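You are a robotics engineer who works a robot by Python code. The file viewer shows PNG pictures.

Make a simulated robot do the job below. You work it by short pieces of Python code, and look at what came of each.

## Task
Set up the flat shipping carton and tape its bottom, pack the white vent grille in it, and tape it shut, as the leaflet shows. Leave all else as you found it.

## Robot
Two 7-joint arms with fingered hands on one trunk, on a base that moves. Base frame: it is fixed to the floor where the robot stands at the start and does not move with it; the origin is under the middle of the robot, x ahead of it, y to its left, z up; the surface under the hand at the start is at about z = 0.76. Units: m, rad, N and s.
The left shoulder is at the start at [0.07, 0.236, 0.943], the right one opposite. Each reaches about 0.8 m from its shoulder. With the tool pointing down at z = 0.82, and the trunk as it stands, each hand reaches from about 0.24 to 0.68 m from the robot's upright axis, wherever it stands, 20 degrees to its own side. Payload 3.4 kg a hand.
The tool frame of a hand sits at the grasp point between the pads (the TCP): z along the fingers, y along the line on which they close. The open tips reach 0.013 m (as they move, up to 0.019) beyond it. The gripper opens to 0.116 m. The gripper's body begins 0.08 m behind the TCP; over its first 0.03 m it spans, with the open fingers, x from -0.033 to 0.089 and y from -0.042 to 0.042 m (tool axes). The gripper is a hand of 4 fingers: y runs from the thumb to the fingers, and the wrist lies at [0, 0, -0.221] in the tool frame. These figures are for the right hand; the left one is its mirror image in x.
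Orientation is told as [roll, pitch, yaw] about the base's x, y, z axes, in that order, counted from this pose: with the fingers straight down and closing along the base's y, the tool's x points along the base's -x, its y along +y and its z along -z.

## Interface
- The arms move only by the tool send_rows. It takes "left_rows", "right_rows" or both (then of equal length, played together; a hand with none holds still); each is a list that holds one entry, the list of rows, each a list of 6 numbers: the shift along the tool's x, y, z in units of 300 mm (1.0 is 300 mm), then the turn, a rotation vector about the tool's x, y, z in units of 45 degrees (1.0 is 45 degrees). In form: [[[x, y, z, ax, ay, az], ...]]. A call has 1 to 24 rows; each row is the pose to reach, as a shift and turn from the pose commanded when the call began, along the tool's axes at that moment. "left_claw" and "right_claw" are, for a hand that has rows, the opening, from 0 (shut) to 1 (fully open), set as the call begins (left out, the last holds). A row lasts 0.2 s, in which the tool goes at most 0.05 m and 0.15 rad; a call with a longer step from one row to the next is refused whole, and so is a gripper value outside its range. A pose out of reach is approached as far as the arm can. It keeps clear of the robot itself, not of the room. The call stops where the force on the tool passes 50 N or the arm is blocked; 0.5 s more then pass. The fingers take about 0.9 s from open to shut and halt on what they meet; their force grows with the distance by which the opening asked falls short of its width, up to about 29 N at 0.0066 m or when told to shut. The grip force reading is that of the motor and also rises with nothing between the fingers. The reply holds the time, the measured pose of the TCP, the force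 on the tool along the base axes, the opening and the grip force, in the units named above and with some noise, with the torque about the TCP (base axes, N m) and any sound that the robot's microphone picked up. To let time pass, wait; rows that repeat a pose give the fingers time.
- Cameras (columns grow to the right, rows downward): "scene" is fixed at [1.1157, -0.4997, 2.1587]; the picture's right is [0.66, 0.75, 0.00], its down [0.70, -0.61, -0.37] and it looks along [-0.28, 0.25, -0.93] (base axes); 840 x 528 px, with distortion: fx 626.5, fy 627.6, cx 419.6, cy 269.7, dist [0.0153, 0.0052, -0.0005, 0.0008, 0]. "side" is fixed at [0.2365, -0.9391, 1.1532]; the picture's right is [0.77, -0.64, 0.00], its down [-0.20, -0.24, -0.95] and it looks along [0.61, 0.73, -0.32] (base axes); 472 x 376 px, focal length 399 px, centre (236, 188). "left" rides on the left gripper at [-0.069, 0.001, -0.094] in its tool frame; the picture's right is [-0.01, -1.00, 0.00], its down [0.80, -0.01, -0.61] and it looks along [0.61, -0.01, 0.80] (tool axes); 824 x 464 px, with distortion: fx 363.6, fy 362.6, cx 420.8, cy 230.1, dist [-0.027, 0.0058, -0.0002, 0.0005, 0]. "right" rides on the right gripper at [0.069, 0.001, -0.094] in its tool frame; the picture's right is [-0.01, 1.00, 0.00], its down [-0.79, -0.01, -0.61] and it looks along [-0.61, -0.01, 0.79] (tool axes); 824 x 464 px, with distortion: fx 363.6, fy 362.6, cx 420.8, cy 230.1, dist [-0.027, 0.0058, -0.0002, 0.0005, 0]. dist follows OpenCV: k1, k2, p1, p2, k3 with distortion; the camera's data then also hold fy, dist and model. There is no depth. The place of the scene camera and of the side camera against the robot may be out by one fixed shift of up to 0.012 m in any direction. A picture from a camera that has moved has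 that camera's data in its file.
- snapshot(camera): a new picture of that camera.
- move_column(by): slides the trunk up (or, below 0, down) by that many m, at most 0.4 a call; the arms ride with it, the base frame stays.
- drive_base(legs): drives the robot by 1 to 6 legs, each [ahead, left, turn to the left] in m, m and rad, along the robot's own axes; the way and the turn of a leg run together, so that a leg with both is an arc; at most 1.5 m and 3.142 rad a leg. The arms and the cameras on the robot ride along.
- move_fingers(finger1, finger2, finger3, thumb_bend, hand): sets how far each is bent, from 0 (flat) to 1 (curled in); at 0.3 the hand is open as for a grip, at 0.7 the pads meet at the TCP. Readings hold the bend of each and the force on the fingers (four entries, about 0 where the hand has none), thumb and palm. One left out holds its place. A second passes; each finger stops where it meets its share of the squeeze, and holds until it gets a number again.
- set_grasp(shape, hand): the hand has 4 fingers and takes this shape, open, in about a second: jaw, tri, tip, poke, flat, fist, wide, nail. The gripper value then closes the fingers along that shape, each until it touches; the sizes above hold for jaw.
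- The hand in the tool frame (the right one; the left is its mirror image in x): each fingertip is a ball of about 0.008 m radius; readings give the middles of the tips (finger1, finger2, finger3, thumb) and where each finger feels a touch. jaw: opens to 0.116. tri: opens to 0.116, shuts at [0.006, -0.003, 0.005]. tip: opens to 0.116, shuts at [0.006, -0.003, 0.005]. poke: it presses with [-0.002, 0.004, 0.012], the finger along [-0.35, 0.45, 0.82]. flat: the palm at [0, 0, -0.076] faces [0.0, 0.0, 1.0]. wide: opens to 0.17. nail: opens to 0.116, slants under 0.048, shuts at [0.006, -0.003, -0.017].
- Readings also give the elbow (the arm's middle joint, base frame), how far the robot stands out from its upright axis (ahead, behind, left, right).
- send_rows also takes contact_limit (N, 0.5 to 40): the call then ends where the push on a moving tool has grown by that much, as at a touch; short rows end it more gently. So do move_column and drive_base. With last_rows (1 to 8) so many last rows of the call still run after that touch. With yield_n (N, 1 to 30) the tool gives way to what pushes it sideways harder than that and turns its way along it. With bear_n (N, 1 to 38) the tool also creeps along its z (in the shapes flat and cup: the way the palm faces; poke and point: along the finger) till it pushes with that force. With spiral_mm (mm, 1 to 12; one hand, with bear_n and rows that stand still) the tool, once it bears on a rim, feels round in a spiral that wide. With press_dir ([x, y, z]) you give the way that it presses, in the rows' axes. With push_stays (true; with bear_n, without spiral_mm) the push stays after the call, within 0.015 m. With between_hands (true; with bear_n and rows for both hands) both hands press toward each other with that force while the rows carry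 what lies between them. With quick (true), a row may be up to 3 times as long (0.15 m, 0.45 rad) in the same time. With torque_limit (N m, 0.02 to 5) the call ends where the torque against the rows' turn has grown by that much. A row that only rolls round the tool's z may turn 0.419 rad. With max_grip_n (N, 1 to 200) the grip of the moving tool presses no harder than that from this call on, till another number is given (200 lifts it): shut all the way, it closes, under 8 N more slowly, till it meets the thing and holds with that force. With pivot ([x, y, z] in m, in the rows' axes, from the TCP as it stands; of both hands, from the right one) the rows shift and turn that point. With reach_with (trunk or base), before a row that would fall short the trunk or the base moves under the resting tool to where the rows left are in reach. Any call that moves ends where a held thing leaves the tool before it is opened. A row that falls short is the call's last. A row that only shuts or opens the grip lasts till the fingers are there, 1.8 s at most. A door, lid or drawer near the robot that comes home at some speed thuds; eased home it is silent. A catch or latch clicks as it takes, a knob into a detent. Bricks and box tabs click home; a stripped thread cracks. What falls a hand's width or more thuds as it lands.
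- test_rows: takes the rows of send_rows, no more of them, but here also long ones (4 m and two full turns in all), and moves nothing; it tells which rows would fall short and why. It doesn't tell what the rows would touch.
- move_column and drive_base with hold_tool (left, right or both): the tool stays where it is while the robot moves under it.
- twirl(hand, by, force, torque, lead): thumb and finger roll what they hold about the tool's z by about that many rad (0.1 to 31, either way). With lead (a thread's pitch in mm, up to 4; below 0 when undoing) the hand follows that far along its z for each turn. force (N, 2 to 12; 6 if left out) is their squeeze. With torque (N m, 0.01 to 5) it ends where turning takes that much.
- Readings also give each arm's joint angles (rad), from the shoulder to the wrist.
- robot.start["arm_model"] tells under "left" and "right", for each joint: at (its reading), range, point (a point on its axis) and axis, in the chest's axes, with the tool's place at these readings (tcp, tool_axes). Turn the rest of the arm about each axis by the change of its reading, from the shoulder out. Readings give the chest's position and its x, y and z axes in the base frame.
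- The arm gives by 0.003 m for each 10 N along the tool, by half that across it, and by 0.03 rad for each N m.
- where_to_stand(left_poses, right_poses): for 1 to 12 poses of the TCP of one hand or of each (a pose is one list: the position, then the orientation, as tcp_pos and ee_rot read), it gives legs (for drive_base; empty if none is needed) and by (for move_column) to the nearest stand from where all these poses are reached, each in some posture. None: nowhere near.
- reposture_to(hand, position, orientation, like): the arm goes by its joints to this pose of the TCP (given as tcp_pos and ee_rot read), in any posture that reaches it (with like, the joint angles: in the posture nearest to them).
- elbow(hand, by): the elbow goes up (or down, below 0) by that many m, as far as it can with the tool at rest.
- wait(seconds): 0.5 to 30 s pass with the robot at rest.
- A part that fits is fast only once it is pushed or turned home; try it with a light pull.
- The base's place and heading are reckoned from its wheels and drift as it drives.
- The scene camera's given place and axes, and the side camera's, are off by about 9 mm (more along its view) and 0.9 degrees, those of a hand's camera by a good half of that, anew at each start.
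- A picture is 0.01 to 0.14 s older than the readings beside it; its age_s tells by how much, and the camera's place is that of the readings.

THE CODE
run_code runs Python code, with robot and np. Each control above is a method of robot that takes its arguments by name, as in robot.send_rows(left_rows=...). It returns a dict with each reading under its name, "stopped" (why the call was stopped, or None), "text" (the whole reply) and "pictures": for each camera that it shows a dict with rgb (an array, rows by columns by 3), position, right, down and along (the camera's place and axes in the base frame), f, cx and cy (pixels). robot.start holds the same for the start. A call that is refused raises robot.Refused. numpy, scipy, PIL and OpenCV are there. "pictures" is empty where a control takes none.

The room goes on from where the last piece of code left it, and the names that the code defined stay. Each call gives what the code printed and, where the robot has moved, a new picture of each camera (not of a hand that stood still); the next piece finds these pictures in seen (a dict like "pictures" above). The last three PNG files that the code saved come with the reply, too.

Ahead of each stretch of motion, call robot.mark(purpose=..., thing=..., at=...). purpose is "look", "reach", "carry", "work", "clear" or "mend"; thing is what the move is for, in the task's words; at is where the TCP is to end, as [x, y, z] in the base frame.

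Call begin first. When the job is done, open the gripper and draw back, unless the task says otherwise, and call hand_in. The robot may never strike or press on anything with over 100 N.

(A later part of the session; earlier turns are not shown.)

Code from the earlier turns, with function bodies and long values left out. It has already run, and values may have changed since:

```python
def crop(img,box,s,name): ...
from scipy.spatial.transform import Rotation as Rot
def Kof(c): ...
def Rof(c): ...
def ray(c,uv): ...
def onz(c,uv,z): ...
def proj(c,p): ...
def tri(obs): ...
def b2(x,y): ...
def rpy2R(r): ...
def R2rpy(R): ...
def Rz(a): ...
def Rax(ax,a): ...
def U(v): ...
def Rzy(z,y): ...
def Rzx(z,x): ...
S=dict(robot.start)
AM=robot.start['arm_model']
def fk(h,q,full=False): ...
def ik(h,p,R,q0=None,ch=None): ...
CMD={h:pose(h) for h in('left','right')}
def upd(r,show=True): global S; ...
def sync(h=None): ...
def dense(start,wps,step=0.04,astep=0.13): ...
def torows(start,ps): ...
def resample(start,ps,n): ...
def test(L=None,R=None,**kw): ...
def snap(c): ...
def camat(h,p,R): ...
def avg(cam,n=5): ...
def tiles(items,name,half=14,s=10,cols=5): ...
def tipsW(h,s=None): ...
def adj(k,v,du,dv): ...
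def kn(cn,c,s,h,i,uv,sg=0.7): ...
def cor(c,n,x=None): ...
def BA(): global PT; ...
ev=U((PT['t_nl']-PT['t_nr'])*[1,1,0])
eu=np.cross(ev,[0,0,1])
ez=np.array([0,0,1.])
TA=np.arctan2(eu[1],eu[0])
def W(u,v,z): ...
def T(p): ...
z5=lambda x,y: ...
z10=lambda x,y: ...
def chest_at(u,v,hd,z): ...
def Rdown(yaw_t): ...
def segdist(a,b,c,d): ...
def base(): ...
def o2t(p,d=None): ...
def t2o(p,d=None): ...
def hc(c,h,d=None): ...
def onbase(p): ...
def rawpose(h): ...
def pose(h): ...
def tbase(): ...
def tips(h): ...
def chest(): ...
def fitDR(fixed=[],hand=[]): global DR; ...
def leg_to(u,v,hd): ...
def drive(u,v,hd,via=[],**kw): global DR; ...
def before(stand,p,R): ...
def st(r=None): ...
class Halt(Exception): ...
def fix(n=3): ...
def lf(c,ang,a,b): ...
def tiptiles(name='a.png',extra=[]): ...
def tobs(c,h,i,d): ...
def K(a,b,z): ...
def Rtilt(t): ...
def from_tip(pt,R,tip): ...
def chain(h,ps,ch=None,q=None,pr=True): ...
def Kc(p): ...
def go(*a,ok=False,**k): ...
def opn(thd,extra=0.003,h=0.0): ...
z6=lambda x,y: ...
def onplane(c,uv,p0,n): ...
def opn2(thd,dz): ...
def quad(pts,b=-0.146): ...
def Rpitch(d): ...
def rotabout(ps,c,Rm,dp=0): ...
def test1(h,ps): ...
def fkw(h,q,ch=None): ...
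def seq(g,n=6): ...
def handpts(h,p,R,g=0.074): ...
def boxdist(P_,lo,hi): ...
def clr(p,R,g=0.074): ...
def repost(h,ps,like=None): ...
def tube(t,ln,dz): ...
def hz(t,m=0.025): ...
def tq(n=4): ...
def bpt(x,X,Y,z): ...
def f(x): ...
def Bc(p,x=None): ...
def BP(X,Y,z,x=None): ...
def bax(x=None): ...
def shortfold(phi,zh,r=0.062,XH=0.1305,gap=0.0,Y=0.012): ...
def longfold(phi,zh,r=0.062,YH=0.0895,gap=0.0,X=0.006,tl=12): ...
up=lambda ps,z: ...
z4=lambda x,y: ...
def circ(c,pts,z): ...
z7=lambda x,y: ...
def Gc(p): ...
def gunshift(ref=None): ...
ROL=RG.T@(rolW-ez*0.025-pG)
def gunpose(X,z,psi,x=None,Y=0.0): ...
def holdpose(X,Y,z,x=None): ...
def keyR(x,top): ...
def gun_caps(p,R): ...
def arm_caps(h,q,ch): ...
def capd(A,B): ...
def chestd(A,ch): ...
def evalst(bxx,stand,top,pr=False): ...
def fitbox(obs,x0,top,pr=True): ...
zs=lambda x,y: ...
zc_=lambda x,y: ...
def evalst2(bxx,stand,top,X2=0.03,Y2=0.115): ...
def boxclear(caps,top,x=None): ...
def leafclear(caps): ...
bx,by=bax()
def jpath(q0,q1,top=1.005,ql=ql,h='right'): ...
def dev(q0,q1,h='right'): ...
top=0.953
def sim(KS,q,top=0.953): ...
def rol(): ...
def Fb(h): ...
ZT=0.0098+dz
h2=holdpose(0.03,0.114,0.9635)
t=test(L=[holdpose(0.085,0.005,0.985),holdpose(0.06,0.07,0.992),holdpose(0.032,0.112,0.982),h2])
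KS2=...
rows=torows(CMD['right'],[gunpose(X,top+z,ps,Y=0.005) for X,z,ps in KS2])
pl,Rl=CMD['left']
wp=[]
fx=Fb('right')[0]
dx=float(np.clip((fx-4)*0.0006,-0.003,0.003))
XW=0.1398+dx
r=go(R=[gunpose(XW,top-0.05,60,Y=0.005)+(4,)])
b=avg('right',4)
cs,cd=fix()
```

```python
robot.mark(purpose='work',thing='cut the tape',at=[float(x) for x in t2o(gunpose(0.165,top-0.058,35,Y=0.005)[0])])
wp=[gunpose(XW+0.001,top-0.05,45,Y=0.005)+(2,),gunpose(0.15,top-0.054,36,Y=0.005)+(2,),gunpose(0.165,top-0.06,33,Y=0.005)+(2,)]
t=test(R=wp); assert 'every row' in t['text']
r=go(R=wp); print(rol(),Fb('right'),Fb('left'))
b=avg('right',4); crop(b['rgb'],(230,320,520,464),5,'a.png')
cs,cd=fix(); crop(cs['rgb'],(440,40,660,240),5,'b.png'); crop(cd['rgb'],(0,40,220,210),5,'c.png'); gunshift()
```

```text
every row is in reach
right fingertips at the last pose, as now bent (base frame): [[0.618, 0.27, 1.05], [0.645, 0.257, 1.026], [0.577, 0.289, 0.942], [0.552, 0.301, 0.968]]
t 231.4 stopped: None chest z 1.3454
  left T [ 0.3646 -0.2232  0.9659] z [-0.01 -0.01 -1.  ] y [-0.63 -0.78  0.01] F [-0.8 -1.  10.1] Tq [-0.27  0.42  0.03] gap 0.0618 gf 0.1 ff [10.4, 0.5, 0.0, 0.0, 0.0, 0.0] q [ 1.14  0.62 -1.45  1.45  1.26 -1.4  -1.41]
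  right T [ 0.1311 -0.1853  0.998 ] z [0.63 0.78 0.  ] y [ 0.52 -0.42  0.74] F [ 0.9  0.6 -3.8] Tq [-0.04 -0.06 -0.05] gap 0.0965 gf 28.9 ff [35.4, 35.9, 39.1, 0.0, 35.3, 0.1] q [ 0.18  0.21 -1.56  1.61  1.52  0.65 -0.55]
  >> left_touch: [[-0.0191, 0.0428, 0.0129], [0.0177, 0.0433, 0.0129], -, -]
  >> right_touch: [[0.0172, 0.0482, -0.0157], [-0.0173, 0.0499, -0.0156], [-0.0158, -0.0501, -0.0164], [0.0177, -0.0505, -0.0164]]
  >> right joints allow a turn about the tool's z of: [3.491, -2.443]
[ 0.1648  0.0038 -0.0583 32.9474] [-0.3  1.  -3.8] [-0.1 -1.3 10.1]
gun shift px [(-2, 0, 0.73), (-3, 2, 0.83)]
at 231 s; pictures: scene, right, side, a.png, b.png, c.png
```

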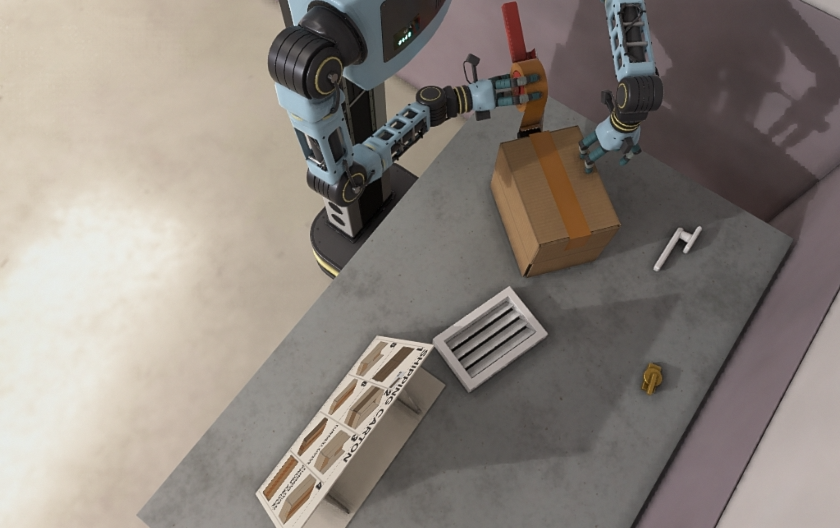

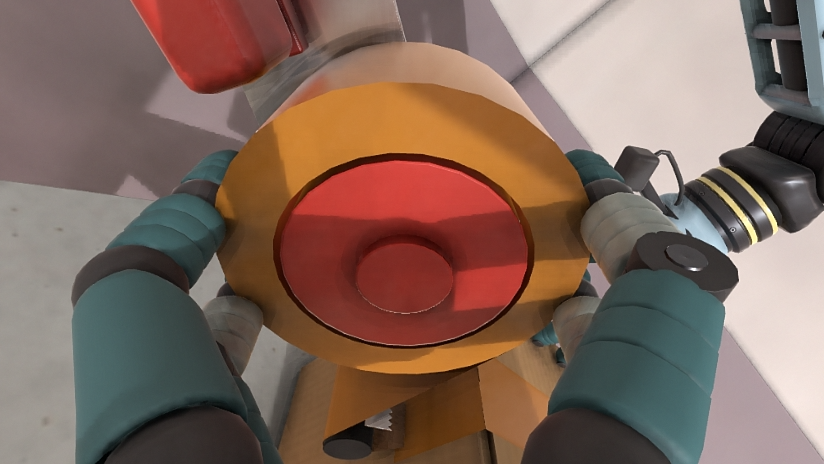

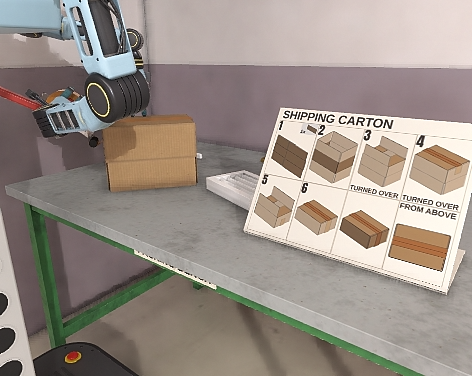

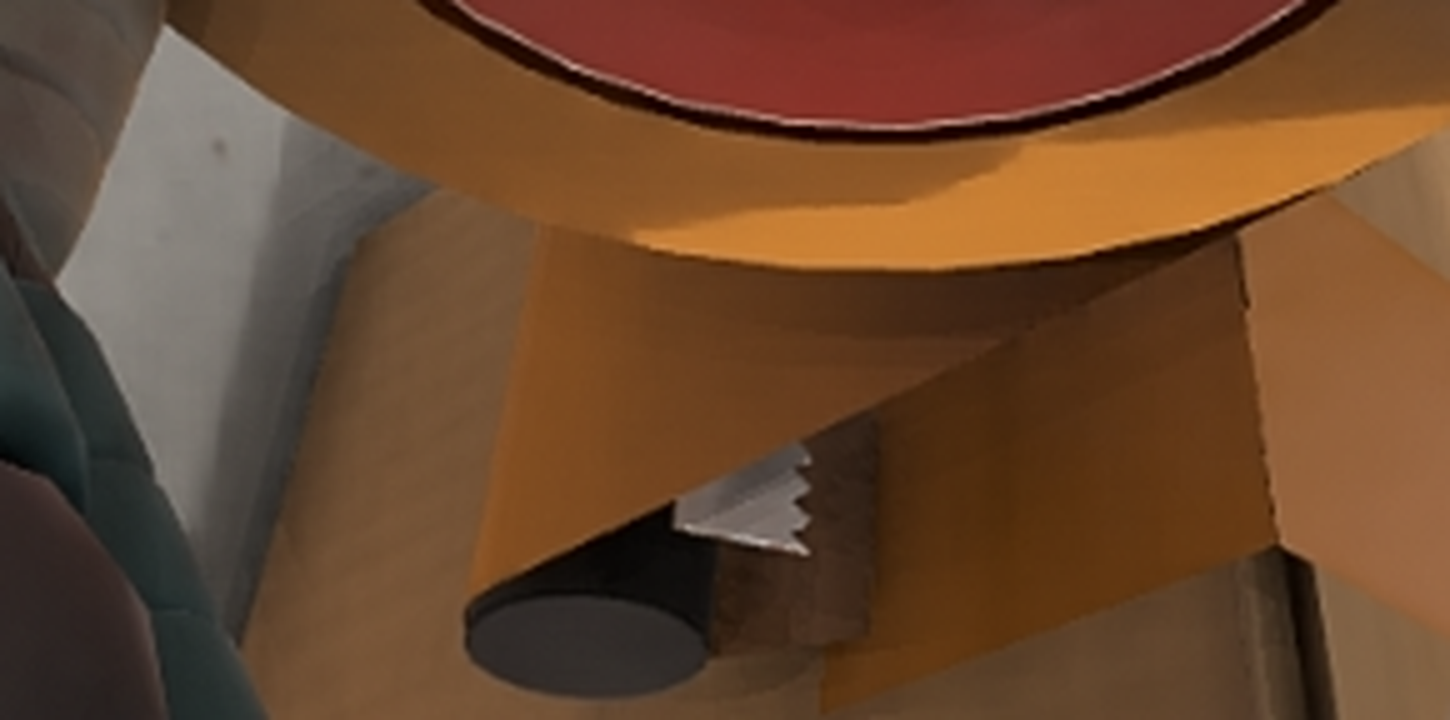

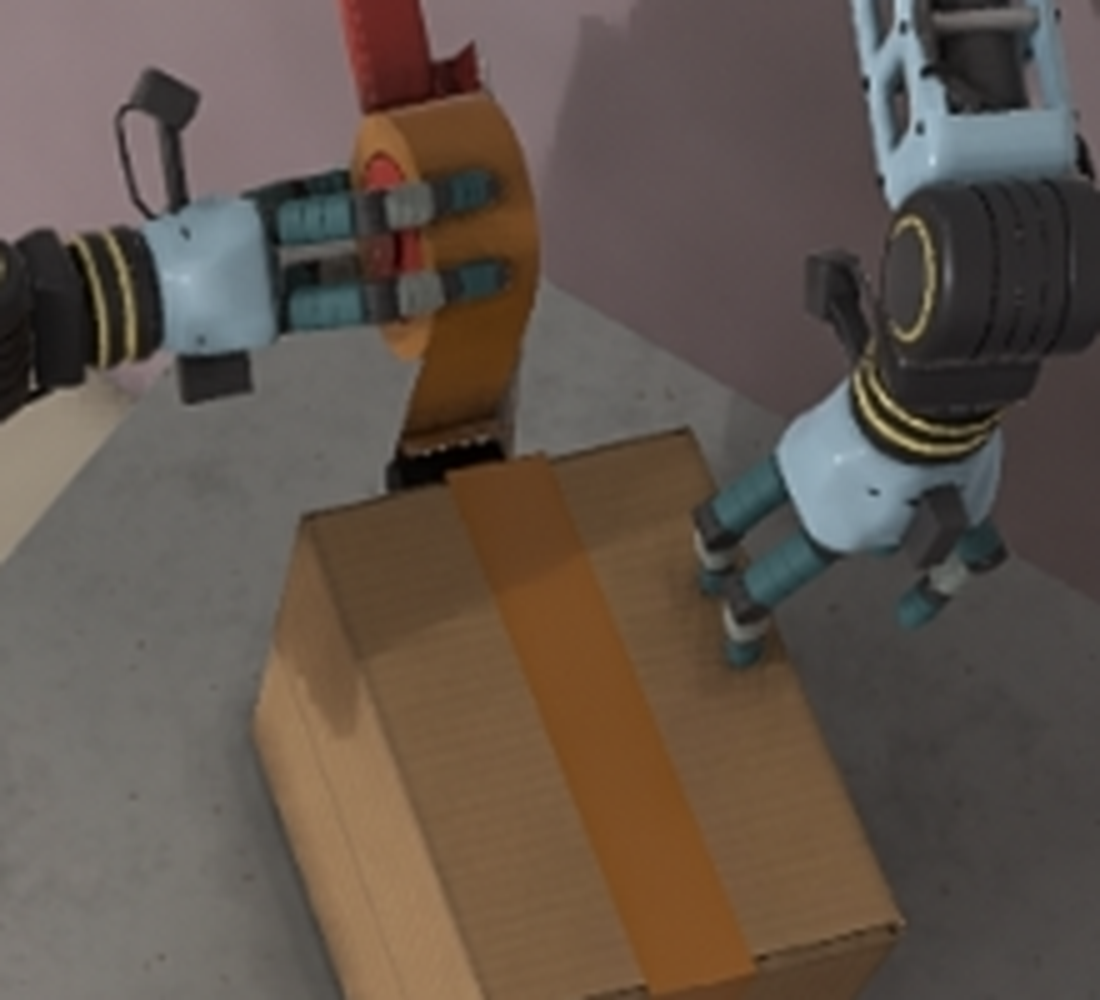

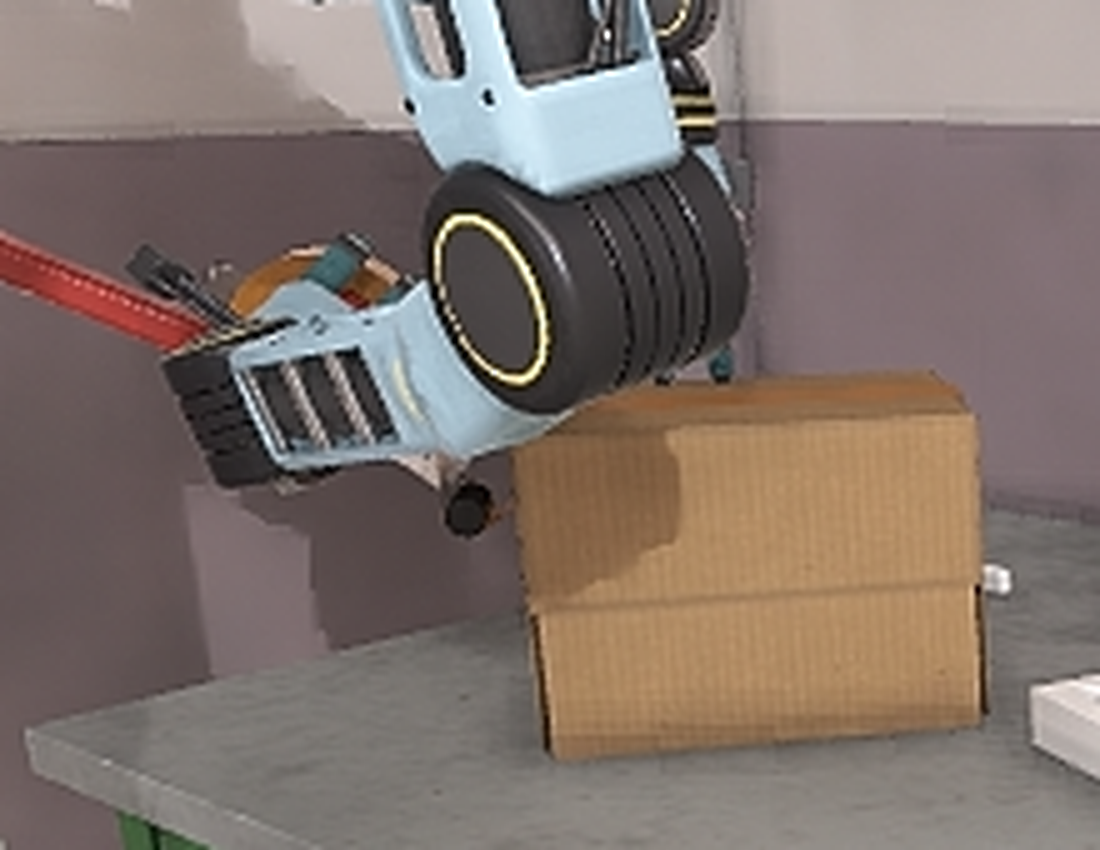

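```python
wp=[gunpose(0.19,top-0.055,30,Y=0.005)+(1,),gunpose(0.205,top-0.02,22,Y=0.005)+(1,),gunpose(0.20,top+0.025,8,Y=0.015)+(2,)]
sim([(0.19,-0.055,30),(0.205,-0.02,22),(0.2,0.025,8)],np.array(S['right_joint angles']))
t=test(R=wp); assert 'every row' in t['text']
robot.mark(purpose='clear',thing='tape gun',at=[float(x) for x in t2o(wp[-1][0])])
r=go(R=wp,step=0.047); print(rol(),Fb('right'),Fb('left'))
b=avg('right',4); crop(b['rgb'],(230,320,520,464),5,'a.png')
cs,cd=fix(); crop(cs['rgb'],(440,40,660,240),5,'b.png'); crop(cd['rgb'],(0,40,220,210),5,'c.png'); gunshift()
```

```text
(0.19, -0.055, 30) [ 0.14  0.18 -1.57  1.61  1.54  0.67 -0.57] 0.0 elbow [-0.04 -0.64  1.07] leaf 0.305 box 0.086 L1 0.028 L2 0.116 chest 0.053
(0.205, -0.02, 22) [ 0.11  0.21 -1.52  1.78  1.7   0.63 -0.66] 0.0 elbow [-0.05 -0.65  1.07] leaf 0.308 box 0.108 L1 0.012 L2 0.078 chest 0.012
(0.2, 0.025, 8) [ 0.13  0.28 -1.44  2.    2.    0.59 -0.71] 0.0 elbow [-0.04 -0.67  1.08] leaf 0.296 box 0.126 L1 -0.016 L2 -0.017 chest -0.02
every row is in reach
right fingertips at the last pose, as now bent (base frame): [[0.655, 0.263, 1.14], [0.669, 0.257, 1.106], [0.576, 0.3, 1.062], [0.563, 0.306, 1.097]]
t 232.8 stopped: None chest z 1.3449
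  left T [ 0.3648 -0.2229  0.9657] z [-0.01 -0.01 -1.  ] y [-0.63 -0.78  0.01] F [ 0.  -0.3 10.7] Tq [-0.28  0.38  0.04] gap 0.0618 gf 0.0 ff [9.8, 1.1, 0.0, 0.0, 0.1, 0.0] q [ 1.14  0.62 -1.45  1.45  1.25 -1.39 -1.41]
  right T [ 0.1492 -0.1869  1.101 ] z [ 0.63  0.78 -0.  ] y [ 0.71 -0.58  0.39] F [ 0.1 -0.3 -3.4] Tq [-0.06  0.    0.03] gap 0.0965 gf 29.0 ff [35.6, 36.1, 38.8, 0.1, 34.6, 0.0] q [ 0.15  0.24 -1.43  1.97  2.03  0.58 -0.73]
  >> left_touch: [[-0.0191, 0.0428, 0.0131], [0.0182, 0.0431, 0.0137], -, -]
  >> right_touch: [[0.0168, 0.0489, -0.0162], [-0.0174, 0.0494, -0.0161], [-0.0175, -0.0516, -0.0165], [0.0173, -0.051, -0.0168]]
  >> right joints allow a turn about the tool's z of: [5.061, -3.316]
  >> heard: snap
[0.1993 0.0135 0.0257 8.139 ] [-0.3 -0.2 -3.4] [-0.2 -0.2 10.7]
gun shift px [(-2, 0, 0.8), (-2, 2, 0.88)]
at 233 s; pictures: scene, right, side, a.png, b.png, c.png
```

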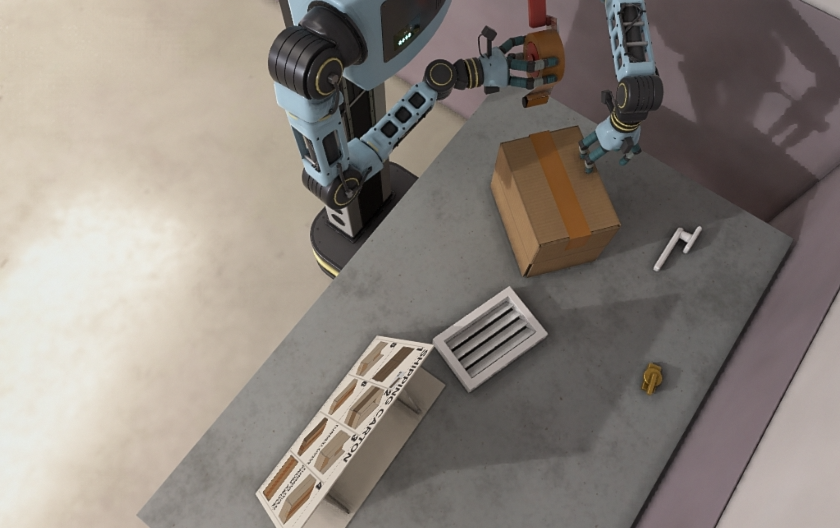

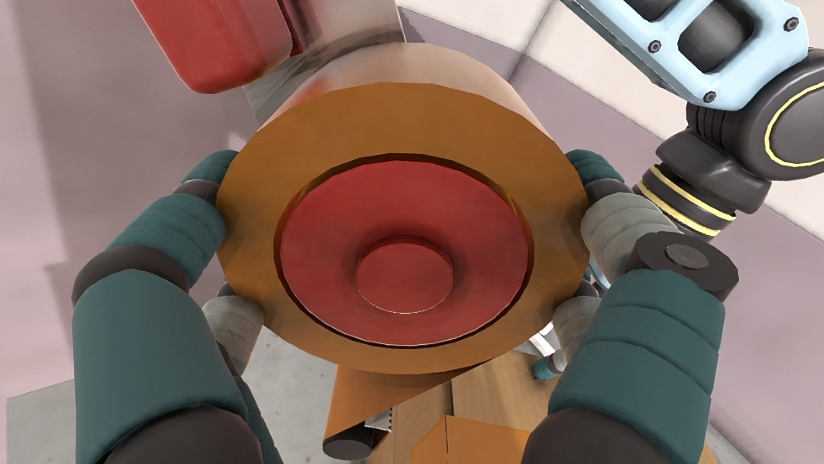

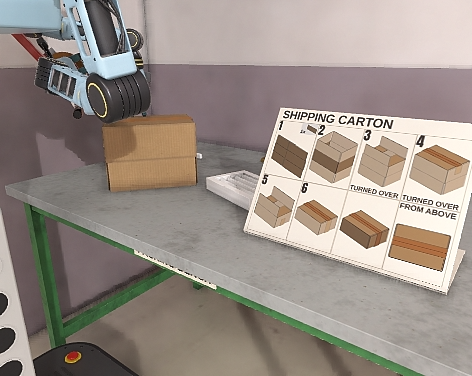

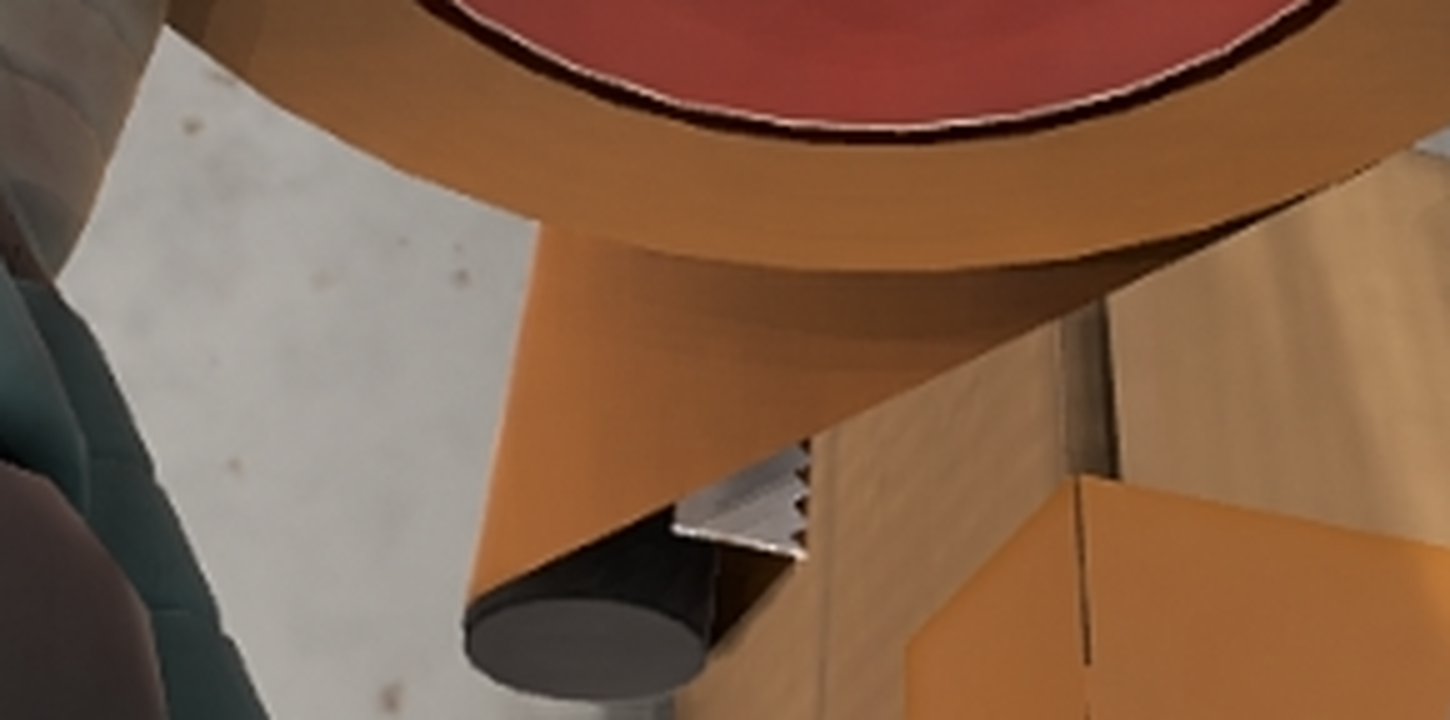

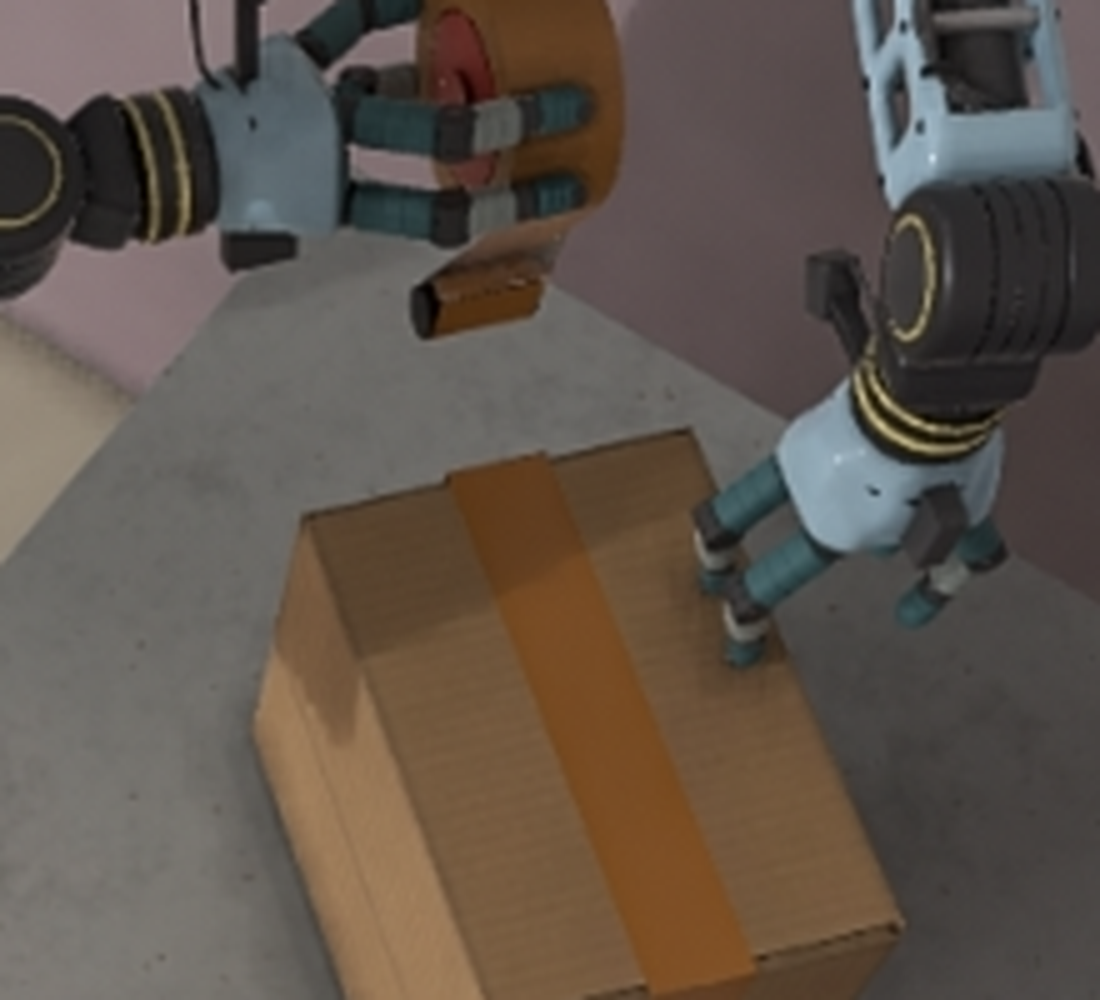

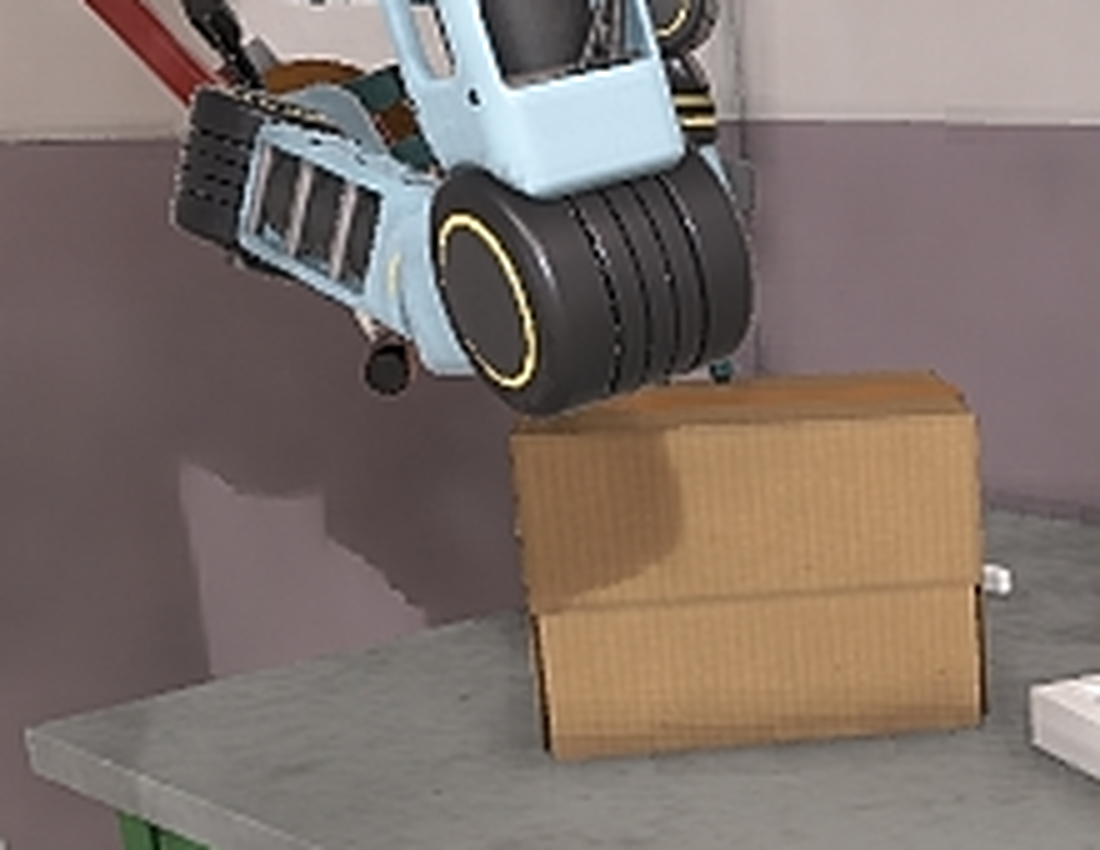

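```python
c=hc(b,'right')
for uv in[(230+905/5,320+650/5),(230+1080/5,320+475/5)]: print('left wall tape',Bc(onplane(c,uv,BP(0.131,0,0.9),bx))-[0,0,top])
print('right wall tape',Bc(onplane(cs,(480+505/6,150+600/6),BP(-0.1325,0,0.9),bx))-[0,0,top])
ch=chest(); q0=np.array(S['right_joint angles']); qL=np.array(S['left_joint angles'])
def simpath(h,wps,q=None,gun=False,other=None,top=top,every=1,pr=True,ch_=None,start=None):
    c_=ch_ or chest(); q=np.array(S[h+'_joint angles'] if q is None else q); out=[]
    for i,g in enumerate(dense(start or CMD[h],wps,0.04,0.13)):
        q,e1,e2=ik(h,*g,q,c_); A=arm_caps(h,q,c_); G=gun_caps(*g) if gun else []
        d=[leafclear(A+G),boxclear(A[1:]+G,top),chestd(G+A[2:],c_),capd(A[1:]+G,other) if other else 9]
        out.append((q,e1,d))
        if pr and i%every==0: print(i,T(g[0]).round(3),q.round(2),round(e1,4),'leaf/box/chest/other',np.round(d,3))
    return out
Rg=Rdown(-8); print(U(Rg[:,0]) if 0 else [Rg[:,1]@eu,Rg[:,1]@ev],[Rg[:,0]@eu,Rg[:,0]@ev])
pg=W(0.078,-0.87,0.795)
print('handle end',T(gun_caps(pg,Rg)[0][1]),'roller',T(pg+Rg@ROL))
```

```text
left wall tape [ 0.131   0.0283 -0.0654]
left wall tape [ 0.131   0.0281 -0.0028]
right wall tape [-0.1325 -0.0136 -0.0621]
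[np.float64(0.13917310096006544), np.float64(0.9902680687415703)] [np.float64(-0.9902680687415703), np.float64(0.13917310096006544)]
handle end [-0.1107 -0.9163  0.788 ] roller [ 0.1921 -0.9177  0.7876]
at 233 s; pictures: none, as the robot has not moved
```

```python
Rg=Rdown(-98); pg=W(0.078,-0.87,0.795)
print('handle end',T(gun_caps(pg,Rg)[0][1]),'roller',T(pg+Rg@ROL))
pA,RA=gunpose(0.10,top+0.05,-5,Y=-0.02)
def slerp(Ra,Rb,s): return Rot.from_rotvec(Rot.from_matrix(Rb@Ra.T).as_rotvec()*s).as_matrix()@Ra
WG=[(pA,RA),(W(0.21,-0.45,1.11),slerp(RA,Rg,0.3)),(W(0.17,-0.62,1.03),slerp(RA,Rg,0.7)),(W(0.09,-0.80,0.93),Rg),(pg+ez*0.06,Rg),(pg+ez*0.015,Rg)]
o=simpath('right',WG,gun=True,other=arm_caps('left',qL,ch))
t=test(R=WG)
```

```text
handle end [ 0.0317 -0.6813  0.788 ] roller [ 0.0303 -0.9841  0.7876]
0 [ 0.169 -0.213  1.107] [ 0.18  0.33 -1.37  2.03  2.1   0.55 -0.68] 0.0 leaf/box/chest/other [ 0.285  0.023 -0.007 -0.011]
1 [ 0.188 -0.24   1.113] [ 0.2   0.42 -1.32  2.1   2.18  0.51 -0.64] 0.0 leaf/box/chest/other [0.278 0.011 0.009 0.021]
2 [ 0.208 -0.267  1.12 ] [ 0.22  0.51 -1.26  2.15  2.25  0.46 -0.58] 0.0 leaf/box/chest/other [0.273 0.013 0.028 0.046]
3 [ 0.227 -0.294  1.126] [ 0.24  0.59 -1.19  2.19  2.31  0.41 -0.51] 0.0 leaf/box/chest/other [0.272 0.02  0.047 0.041]
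4 [ 0.223 -0.333  1.122] [ 0.37  0.8  -1.26  2.33  2.55  0.47 -0.58] 0.0 leaf/box/chest/other [0.275 0.016 0.048 0.066]
5 [ 0.218 -0.372  1.118] [ 0.49  0.99 -1.31  2.43  2.76  0.48 -0.64] 0.0 leaf/box/chest/other [0.278 0.019 0.05  0.095]
6 [ 0.214 -0.411  1.114] [ 0.87  1.19 -1.61  2.49  2.84  0.44 -0.53] 0.0033 leaf/box/chest/other [0.281 0.052 0.062 0.121]
7 [ 0.21 -0.45  1.11] [ 1.58  1.28 -2.26  2.49  2.84  0.29 -0.36] 0.0108 leaf/box/chest/other [0.271 0.093 0.093 0.147]
8 [ 0.202 -0.484  1.094] [ 1.82  1.35 -2.55  2.49  2.84  0.23 -0.42] 0.0141 leaf/box/chest/other [0.25  0.103 0.099 0.16 ]
9 [ 0.194 -0.518  1.078] [ 1.72  1.47 -2.55  2.49  2.84  0.24 -0.59] 0.0234 leaf/box/chest/other [0.212 0.111 0.095 0.179]
10 [ 0.186 -0.552  1.062] [-0.55  2.15 -0.14  2.49  2.84  0.09 -0.17] 0.007 leaf/box/chest/other [0.177 0.126 0.117 0.202]
11 [ 0.178 -0.586  1.046] [-0.51  2.28 -0.23  2.49  2.77  0.08 -0.08] 0.0027 leaf/box/chest/other [0.15  0.146 0.118 0.221]
12 [ 0.17 -0.62  1.03] [-0.52  2.4  -0.27  2.47  2.78  0.06 -0.08] 0.0 leaf/box/chest/other [0.131 0.155 0.123 0.231]
13 [ 0.157 -0.65   1.013] [-0.54  2.42 -0.34  2.45  2.76  0.05 -0.11] 0.0 leaf/box/chest/other [0.125 0.156 0.119 0.252]
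14 [ 0.143 -0.68   0.997] [-0.59  2.44 -0.39  2.41  2.73  0.05 -0.13] 0.0 leaf/box/chest/other [0.114 0.166 0.122 0.278]
15 [ 0.13 -0.71  0.98] [-0.65  2.47 -0.43  2.37  2.71  0.06 -0.15] 0.0 leaf/box/chest/other [0.097 0.185 0.132 0.307]
16 [ 0.117 -0.74   0.963] [-0.73  2.49 -0.45  2.32  2.7   0.08 -0.17] 0.0 leaf/box/chest/other [0.086 0.212 0.147 0.34 ]
17 [ 0.103 -0.77   0.947] [-0.82  2.5  -0.47  2.27  2.7   0.1  -0.18] 0.0 leaf/box/chest/other [0.084 0.243 0.169 0.376]
18 [ 0.09 -0.8   0.93] [-0.92  2.52 -0.48  2.2   2.7   0.13 -0.19] 0.0 leaf/box/chest/other [0.084 0.277 0.198 0.414]
19 [ 0.086 -0.823  0.905] [-1.    2.42 -0.46  2.09  2.66  0.11 -0.22] 0.0 leaf/box/chest/other [0.073 0.298 0.228 0.439]
20 [ 0.082 -0.847  0.88 ] [-1.08  2.31 -0.42  1.96  2.62  0.08 -0.26] 0.0 leaf/box/chest/other [0.067 0.319 0.254 0.465]
21 [ 0.078 -0.87   0.855] [-1.13  2.17 -0.36  1.83  2.84  0.02 -0.59] 0.0027 leaf/box/chest/other [0.058 0.339 0.264 0.493]
22 [ 0.078 -0.87   0.832] [-1.13  2.05 -0.34  1.79  2.84  0.01 -0.69] 0.0149 leaf/box/chest/other [0.044 0.339 0.265 0.5  ]
23 [ 0.078 -0.87   0.81 ] [-1.13  1.94 -0.31  1.76  2.84  0.01 -0.79] 0.0281 leaf/box/chest/other [0.034 0.339 0.265 0.508]
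right hand would fall short: row 8, 9, 10, 11, 12, 13, 14, 15, 16, 17, 18, 19, 20, 21, 22, 23, 24 (row 8: joint 4, 5 at its end (1 is at the shoulder); short by 0.039 m and 0.122 rad; another posture of the arm reaches the last pose; with reach_with the robot looks for a place from which the rows are in reach)
right fingertips at the last pose, as now bent (base frame): [[0.764, -0.379, 0.805], [0.769, -0.416, 0.805], [0.657, -0.428, 0.805], [0.654, -0.39, 0.805]]
at 233 s; pictures: scene, side
```

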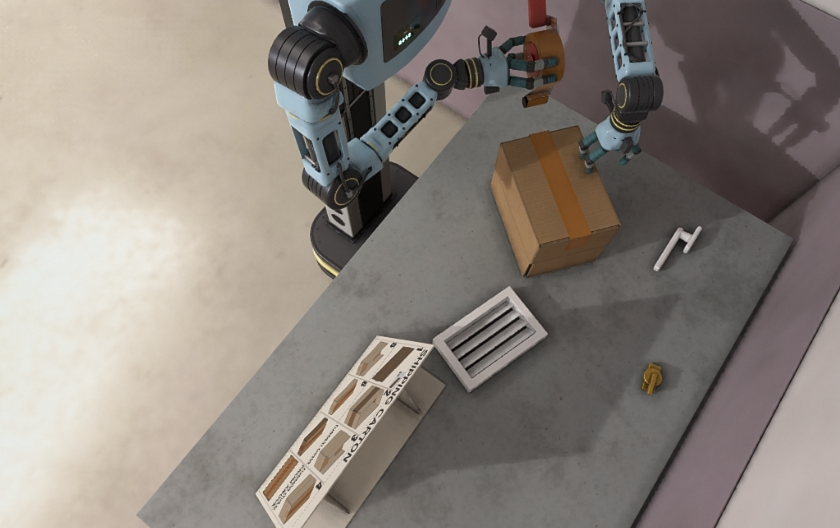

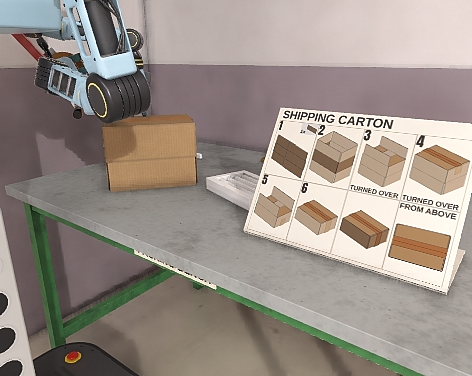

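```python
def Rtail(th=45,gam=39):
    hd=-by*np.cos(np.radians(gam))-bx*np.sin(np.radians(gam))
    z=hd*np.cos(np.radians(th))-ez*np.sin(np.radians(th)); y=np.cross(ez,hd)
    return Rzy(z,y)
RT=Rtail(); TT=[np.array([sx*0.019,sy*0.066,0.005]) for sx in(-1,1) for sy in(-1,1)]
print('y',RT[:,1]@eu,RT[:,1]@ev,'x.z',RT[2,0],[ (t,round(float(-(RT@t)@by),4)) for t in TT])
tt=max(TT,key=lambda t:-(RT@t)@by)
def tailpose(z,gap=0.0,X=0.0,R=None):
    R=RT if R is None else R
    return BP(X,0.0915+0.008+gap,z)-R@tt,R
def headpose(z,ang,gap=0.0,X=0.0):
    "ang 0: camera up"
    R=Rax(by,ang)@Rzy(by,-bx)
    return BP(X,-0.0915-0.013-gap,z),R
print(headpose(0.88,0)[1][:,0])
for cz in(1.345,1.30,1.26):
    c_=chest_at(-0.1447,-0.3871,-0.3,cz)
    print('chest',cz)
    for z in(0.83,0.883,0.98):
        q,e,_=ik('left',*tailpose(z),qL,c_); print(' L',z,q.round(2),round(e,4),round(boxclear(arm_caps('left',q,c_)[:4],1.2),3))
    for z in(0.83,0.883,0.98):
        q,e,_=ik('right',*headpose(z,0),[0.2,0.3,-1.0,1.6,1.5,0.7,0],c_); print(' R',z,q.round(2),round(e,4),T(fkw('right',q,c_)[2][3]).round(2))
```

```text
y 0.9999947213918094 -0.003249182746115409 x.z -0.7071067811865477 [(array([-0.019, -0.066,  0.005]), 0.0547), (array([-0.019,  0.066,  0.005]), -0.0283), (array([ 0.019, -0.066,  0.005]), 0.0338), (array([0.019, 0.066, 0.005]), -0.0492)]
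[0. 0. 1.]
chest 1.345
 L 0.83 [ 2.95  0.71  0.06  0.21  0.9  -0.51  1.14] 1.0586 0.42
 L 0.883 [ 2.95  0.68  0.11  0.21  0.92 -0.49  1.23] 1.0985 0.421
 L 0.98 [ 2.94  0.65  0.11  0.21  0.98 -0.47  1.34] 1.1757 0.427
 R 0.83 [ 2.95 -0.38 -1.1   0.58  1.21 -0.15  2.68] 1.2593 [-0.39 -0.28  1.25]
 R 0.883 [ 2.95 -0.38 -1.08  0.55  1.28 -0.14  2.58] 1.2958 [-0.39 -0.28  1.25]
 R 0.98 [ 2.95 -0.38 -1.04  0.52  1.18 -0.15  2.63] 1.3645 [-0.39 -0.28  1.25]
chest 1.3
 L 0.83 [ 2.95  0.71  0.06  0.21  0.92 -0.53  1.17] 1.0153 0.384
 L 0.883 [ 2.95  0.69  0.07  0.21  0.97 -0.5   1.24] 1.0558 0.386
 L 0.98 [ 2.95  0.65  0.09  0.21  1.02 -0.46  1.36] 1.1312 0.393
 R 0.83 [ 2.95 -0.38 -1.1   0.58  1.24 -0.15  2.64] 1.2145 [-0.39 -0.28  1.2 ]
 R 0.883 [ 2.95 -0.38 -1.07  0.55  1.28 -0.15  2.58] 1.251 [-0.39 -0.28  1.2 ]
 R 0.98 [ 2.95 -0.38 -1.03  0.53  1.17 -0.16  2.63] 1.3199 [-0.39 -0.28  1.2 ]
chest 1.26
 L 0.83 [ 2.95  0.71  0.06  0.21  0.97 -0.55  1.19] 0.9778 0.352
 L 0.883 [ 2.95  0.69  0.07  0.21  1.01 -0.52  1.28] 1.018 0.355
 L 0.98 [ 2.95  0.65  0.06  0.21  1.07 -0.48  1.38] 1.0935 0.366
 R 0.83 [ 2.95 -0.38 -1.1   0.58  1.24 -0.16  2.65] 1.1748 [-0.39 -0.28  1.16]
 R 0.883 [ 2.95 -0.38 -1.07  0.55  1.26 -0.15  2.59] 1.2113 [-0.39 -0.28  1.16]
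 R 0.98 [ 2.95 -0.38 -1.03  0.52  1.19 -0.15  2.61] 1.2799 [-0.39 -0.28  1.16]
at 233 s; pictures: none, as the robot has not moved
```

```python
def chz(z):
    c=chest(); return (np.r_[c[0][:2],z],c[1])
for cz in(1.345,1.30,1.26):
    c_=chz(cz)
    print('chest',cz)
    for z in(0.83,0.883,0.98):
        q,e,_=ik('left',*tailpose(z),qL,c_); print(' L',z,q.round(2),round(e,4),round(boxclear(arm_caps('left',q,c_)[:4],1.2),3))
    for z in(0.83,0.883,0.98):
        q,e,_=ik('right',*headpose(z,0),[0.2,0.3,-1.0,1.6,1.5,0.7,0],c_); print(' R',z,q.round(2),round(e,4),T(fkw('right',q,c_)[2][3]).round(2))
```

```text
chest 1.345
 L 0.83 [-0.29  0.83 -0.96  0.2   2.7  -0.8  -1.67] 0.1529 -0.036
 L 0.883 [-0.32  0.89 -0.92  0.2   2.7  -0.92 -1.68] 0.1268 -0.025
 L 0.98 [-0.4   1.   -0.81  0.2   2.66 -1.17 -1.69] 0.0899 -0.017
 R 0.83 [-0.48 -0.38 -1.57  0.47  0.76  0.37  0.6 ] 0.336 [-1.15 -0.19 -0.45]
 R 0.883 [-0.52 -0.38 -1.57  0.5   0.74  0.39  0.57] 0.3063 [-1.15 -0.2  -0.45]
 R 0.98 [-0.59 -0.38 -1.57  0.58  0.7   0.43  0.49] 0.2576 [-1.16 -0.21 -0.46]
chest 1.3
 L 0.83 [-0.32  0.88 -0.91  0.2   2.68 -0.9  -1.67] 0.1304 -0.028
 L 0.883 [-0.35  0.94 -0.89  0.2   2.7  -1.04 -1.68] 0.108 -0.026
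 L 0.98 [-0.49  1.03 -0.41  0.2   2.34 -1.3  -1.68] 0.0769 -0.017
 R 0.83 [-0.51 -0.38 -1.57  0.5   0.75  0.39  0.57] 0.3107 [-1.12 -0.2  -0.42]
 R 0.883 [-0.55 -0.38 -1.57  0.54  0.73  0.41  0.53] 0.2828 [-1.12 -0.2  -0.42]
 R 0.98 [-0.63 -0.38 -1.57  0.61  0.68  0.45  0.46] 0.2378 [-1.13 -0.22 -0.43]
chest 1.26
 L 0.83 [-0.34  0.93 -0.92  0.2   2.72 -1.   -1.68] 0.1131 -0.031
 L 0.883 [-0.39  0.99 -0.81  0.2   2.65 -1.14 -1.69] 0.0938 -0.022
 L 0.98 [-0.5   1.11 -0.76  0.2   2.72 -1.39 -1.71] 0.0671 -0.012
 R 0.83 [-0.54 -0.38 -1.57  0.53  0.73  0.4   0.54] 0.2894 [-1.09 -0.2  -0.4 ]
 R 0.883 [-0.58 -0.38 -1.57  0.57  0.71  0.43  0.5 ] 0.2632 [-1.1  -0.21 -0.4 ]
 R 0.98 [-0.67 -0.38 -1.57  0.64  0.66  0.46  0.42] 0.2217 [-1.1  -0.23 -0.41]
at 233 s; pictures: none, as the robot has not moved
```

```python
RT=Rz(np.degrees(TA)); print(T(pose('left')[0]),T(pose('right')[0]),RT[:,0]-eu)
RTL=Rtail(); TIPS4=[np.array([sx*0.019,sy*0.066,0.005]) for sx in(-1,1) for sy in(-1,1)]
ttl=max(TIPS4,key=lambda t:-(RTL@t)@by)
def tailpose(z,gap=0.0,X=0.0):
    return BP(X,0.0915+0.008+gap,z)-RTL@ttl,RTL
for cz in(1.345,1.30,1.26):
    c_=chz(cz)
    print('chest',cz)
    for z in(0.83,0.883,0.98):
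        q,e,_=ik('left',*tailpose(z),qL,c_); print(' L',z,q.round(2),round(e,4),round(boxclear(arm_caps('left',q,c_)[:4],1.2),3),T(fkw('left',q,c_)[2][3]).round(2))
    for z in(0.83,0.883,0.98):
        q,e,_=ik('right',*headpose(z,0),[0.2,0.3,-1.0,1.6,1.5,0.7,0],c_); print(' R',z,q.round(2),round(e,4),T(fkw('right',q,c_)[2][3]).round(2))
```

```text
[ 0.3648 -0.2229  0.9657] [ 0.1492 -0.1869  1.101 ] [-0. -0.  0.]
chest 1.345
 L 0.83 [ 0.88  0.19 -0.94  0.2   1.81 -1.04 -0.44] 0.0305 0.016 [ 0.15 -0.12  1.18]
 L 0.883 [ 0.96  0.2  -0.96  0.2   1.83 -1.17 -0.39] 0.0151 0.019 [ 0.16 -0.12  1.2 ]
 L 0.98 [ 1.01  0.42 -1.04  0.62  1.87 -1.29 -0.09] 0.0 0.055 [ 0.15 -0.06  1.22]
 R 0.83 [ 0.42  0.37 -1.73  0.85  0.94  1.04  1.46] 0.0 [ 0.02 -0.69  1.1 ]
 R 0.883 [ 0.45  0.58 -1.68  1.26  1.    0.88  1.31] 0.0 [ 0.02 -0.75  1.12]
 R 0.98 [ 0.43  0.84 -1.52  1.76  1.12  0.63  1.1 ] 0.0 [ 0.01 -0.81  1.16]
chest 1.3
 L 0.83 [ 0.94  0.2  -0.97  0.2   1.84 -1.15 -0.4 ] 0.0172 0.018 [ 0.16 -0.12  1.15]
 L 0.883 [ 1.03  0.21 -0.97  0.2   1.83 -1.28 -0.34] 0.0044 0.023 [ 0.17 -0.12  1.17]
 L 0.98 [ 1.05  0.53 -1.09  0.83  1.91 -1.29  0.05] 0.0 0.056 [ 0.15 -0.03  1.19]
 R 0.83 [ 0.45  0.55 -1.69  1.21  0.99  0.9   1.33] 0.0 [ 0.02 -0.74  1.08]
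 R 0.883 [ 0.45  0.71 -1.62  1.52  1.05  0.76  1.21] 0.0 [ 0.02 -0.78  1.1 ]
 R 0.98 [ 0.38  0.92 -1.41  1.95  1.21  0.52  1.  ] 0.0 [-0.01 -0.82  1.13]
chest 1.26
 L 0.83 [ 1.    0.21 -0.96  0.2   1.81 -1.25 -0.36] 0.0073 0.023 [ 0.16 -0.12  1.13]
 L 0.883 [ 1.01  0.37 -1.02  0.53  1.86 -1.3  -0.15] 0.0 0.049 [ 0.16 -0.07  1.13]
 L 0.98 [ 1.1   0.6  -1.11  0.94  1.94 -1.31  0.14] 0.0 0.056 [ 0.15 -0.02  1.16]
 R 0.83 [ 0.45  0.68 -1.64  1.45  1.03  0.79  1.24] 0.0 [ 0.02 -0.77  1.05]
 R 0.883 [ 0.44  0.81 -1.54  1.71  1.1   0.66  1.13] 0.0 [ 0.01 -0.8   1.07]
 R 0.98 [ 0.31  0.98 -1.27  2.09  1.33  0.41  0.87] 0.0 [-0.02 -0.83  1.1 ]
at 233 s; pictures: none, as the robot has not moved
```

```python
c_=chz(1.26)
def sweepclear(caps):
    out=9
    for a_,b_,r_ in caps:
        Q=np.array([Bc(a_+(b_-a_)*s) for s in np.linspace(0,1,8)]); out=min(out,boxdist(Q,np.array([-0.195,-0.095,0]),np.array([0.195,0.095,1.17]))-r_)
    return out
for th,gam in[(45,50),(35,50),(35,57),(30,52),(25,50),(40,55)]:
    RTL=Rtail(th,gam); ttl=max(TIPS4,key=lambda t:-(RTL@t)@by); o=[]
    for z in(0.83,0.883,0.98):
        q,e,_=ik('left',*tailpose(z),[1.1,0.6,-1.1,0.9,1.9,-1.3,0.1],c_); A=arm_caps('left',q,c_); o.append((q.round(2).tolist(),round(e,4),round(sweepclear(A[:2]),3),round(sweepclear(A[2:4]),3)))
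    print(th,gam,(RTL.T@-by).round(2)); [print('   ',x) for x in o]
rng=np.random.default_rng(0); ch=chest()
rg=np.array(AM['right']['range']); q0=np.array(S['right_joint angles'])
def evalw(WG):
    q=q0; m=9; n=0; info=[]
    for g in dense(CMD['right'],WG,0.07,0.25):
        q,e1,e2=ik('right',*g,q,ch); A=arm_caps('right',q,ch); G=gun_caps(*g); n+=1
        d=[leafclear(A+G),boxclear(A[1:]+G,top)+0.02,(2.35-q[3])*0.2+0.05,0.1-10*e1,(2.7-abs(q[4]))*0.2+0.05]
        if n>2: d.append(chestd(G+A[2:],ch))
        m=min(m,min(d)); info.append(d)
    return m,q
pe=pg+ez*0.125
best=None
for tr in range(30):
    if best is None: x=np.array([0.33,-0.42,1.12,0.05,0.33,-0.60,1.07,0.55,0.20,-0.72,0.98,0.95])
    else: x=best[1]+rng.normal(0,1,12)*np.tile([0.02,0.02,0.015,0.06],3)
    WG=[(pA,RA)]+[(W(*x[4*i:4*i+3]),slerp(RA,Rg,np.clip(x[4*i+3],0,1))) for i in range(3)]+[(pe,Rg)]
    m,q=evalw(WG)
    if best is None or m>best[0]: best=(m,x,WG); print(tr,round(m,3),x.round(3),q.round(2))
```

```text
45 50 [-0.45 -0.77  0.45]
    ([0.88, 0.44, -1.07, 0.62, 1.94, -1.07, -0.08], np.float64(0.0), np.float64(0.022), np.float64(0.057))
    ([0.91, 0.6, -1.09, 0.92, 1.91, -1.06, 0.13], np.float64(0.0), np.float64(0.045), np.float64(0.057))
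    ([1.02, 0.75, -1.09, 1.2, 1.9, -1.13, 0.37], np.float64(0.0), np.float64(0.064), np.float64(0.057))
35 50 [-0.37 -0.77  0.53]
    ([0.92, 0.27, -0.96, 0.2, 2.09, -1.21, -0.41], np.float64(0.0019), np.float64(-0.003), np.float64(0.06))
    ([0.84, 0.54, -0.98, 0.76, 2.06, -1.12, -0.09], np.float64(0.0), np.float64(0.046), np.float64(0.062))
    ([0.92, 0.74, -1.0, 1.13, 2.05, -1.12, 0.19], np.float64(0.0), np.float64(0.072), np.float64(0.062))
35 57 [-0.31 -0.84  0.45]
    ([0.75, 0.49, -0.93, 0.67, 2.08, -1.01, -0.17], np.float64(0.0), np.float64(0.038), np.float64(0.059))
    ([0.75, 0.65, -0.97, 0.99, 2.06, -0.96, 0.04], np.float64(0.0), np.float64(0.061), np.float64(0.059))
    ([0.86, 0.84, -1.0, 1.29, 2.04, -0.96, 0.32], np.float64(0.0), np.float64(0.076), np.float64(0.059))
30 52 [-0.31 -0.79  0.53]
    ([0.89, 0.28, -0.97, 0.2, 2.22, -1.21, -0.46], np.float64(0.0038), np.float64(0.002), np.float64(0.059))
    ([0.79, 0.53, -0.91, 0.73, 2.12, -1.13, -0.17], np.float64(0.0), np.float64(0.048), np.float64(0.063))
    ([0.85, 0.74, -0.94, 1.13, 2.12, -1.08, 0.14], np.float64(0.0), np.float64(0.077), np.float64(0.063))
25 50 [-0.27 -0.77  0.58]
    ([0.87, 0.29, -1.01, 0.2, 2.33, -1.23, -0.52], np.float64(0.0115), np.float64(0.004), np.float64(0.053))
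    ([0.85, 0.4, -0.86, 0.45, 2.17, -1.27, -0.34], np.float64(0.0), np.float64(0.029), np.float64(0.065))
    ([0.83, 0.68, -0.89, 1.02, 2.18, -1.15, 0.02], np.float64(0.0), np.float64(0.072), np.float64(0.065))
40 55 [-0.37 -0.82  0.44]
    ([0.8, 0.5, -1.01, 0.71, 2.01, -1.0, -0.08], np.float64(0.0), np.float64(0.036), np.float64(0.058))
    ([0.82, 0.65, -1.04, 1.0, 1.98, -0.98, 0.12], np.float64(0.0), np.float64(0.056), np.float64(0.058))
    ([0.94, 0.82, -1.05, 1.28, 1.96, -1.02, 0.38], np.float64(0.0), np.float64(0.072), np.float64(0.058))
0 0.031 [ 0.33 -0.42  1.12  0.05  0.33 -0.6   1.07  0.55  0.2  -0.72  0.98  0.95] [ 1.79  2.04 -2.4   2.01  1.17 -1.05  0.25]
at 233 s; pictures: none, as the robot has not moved
```

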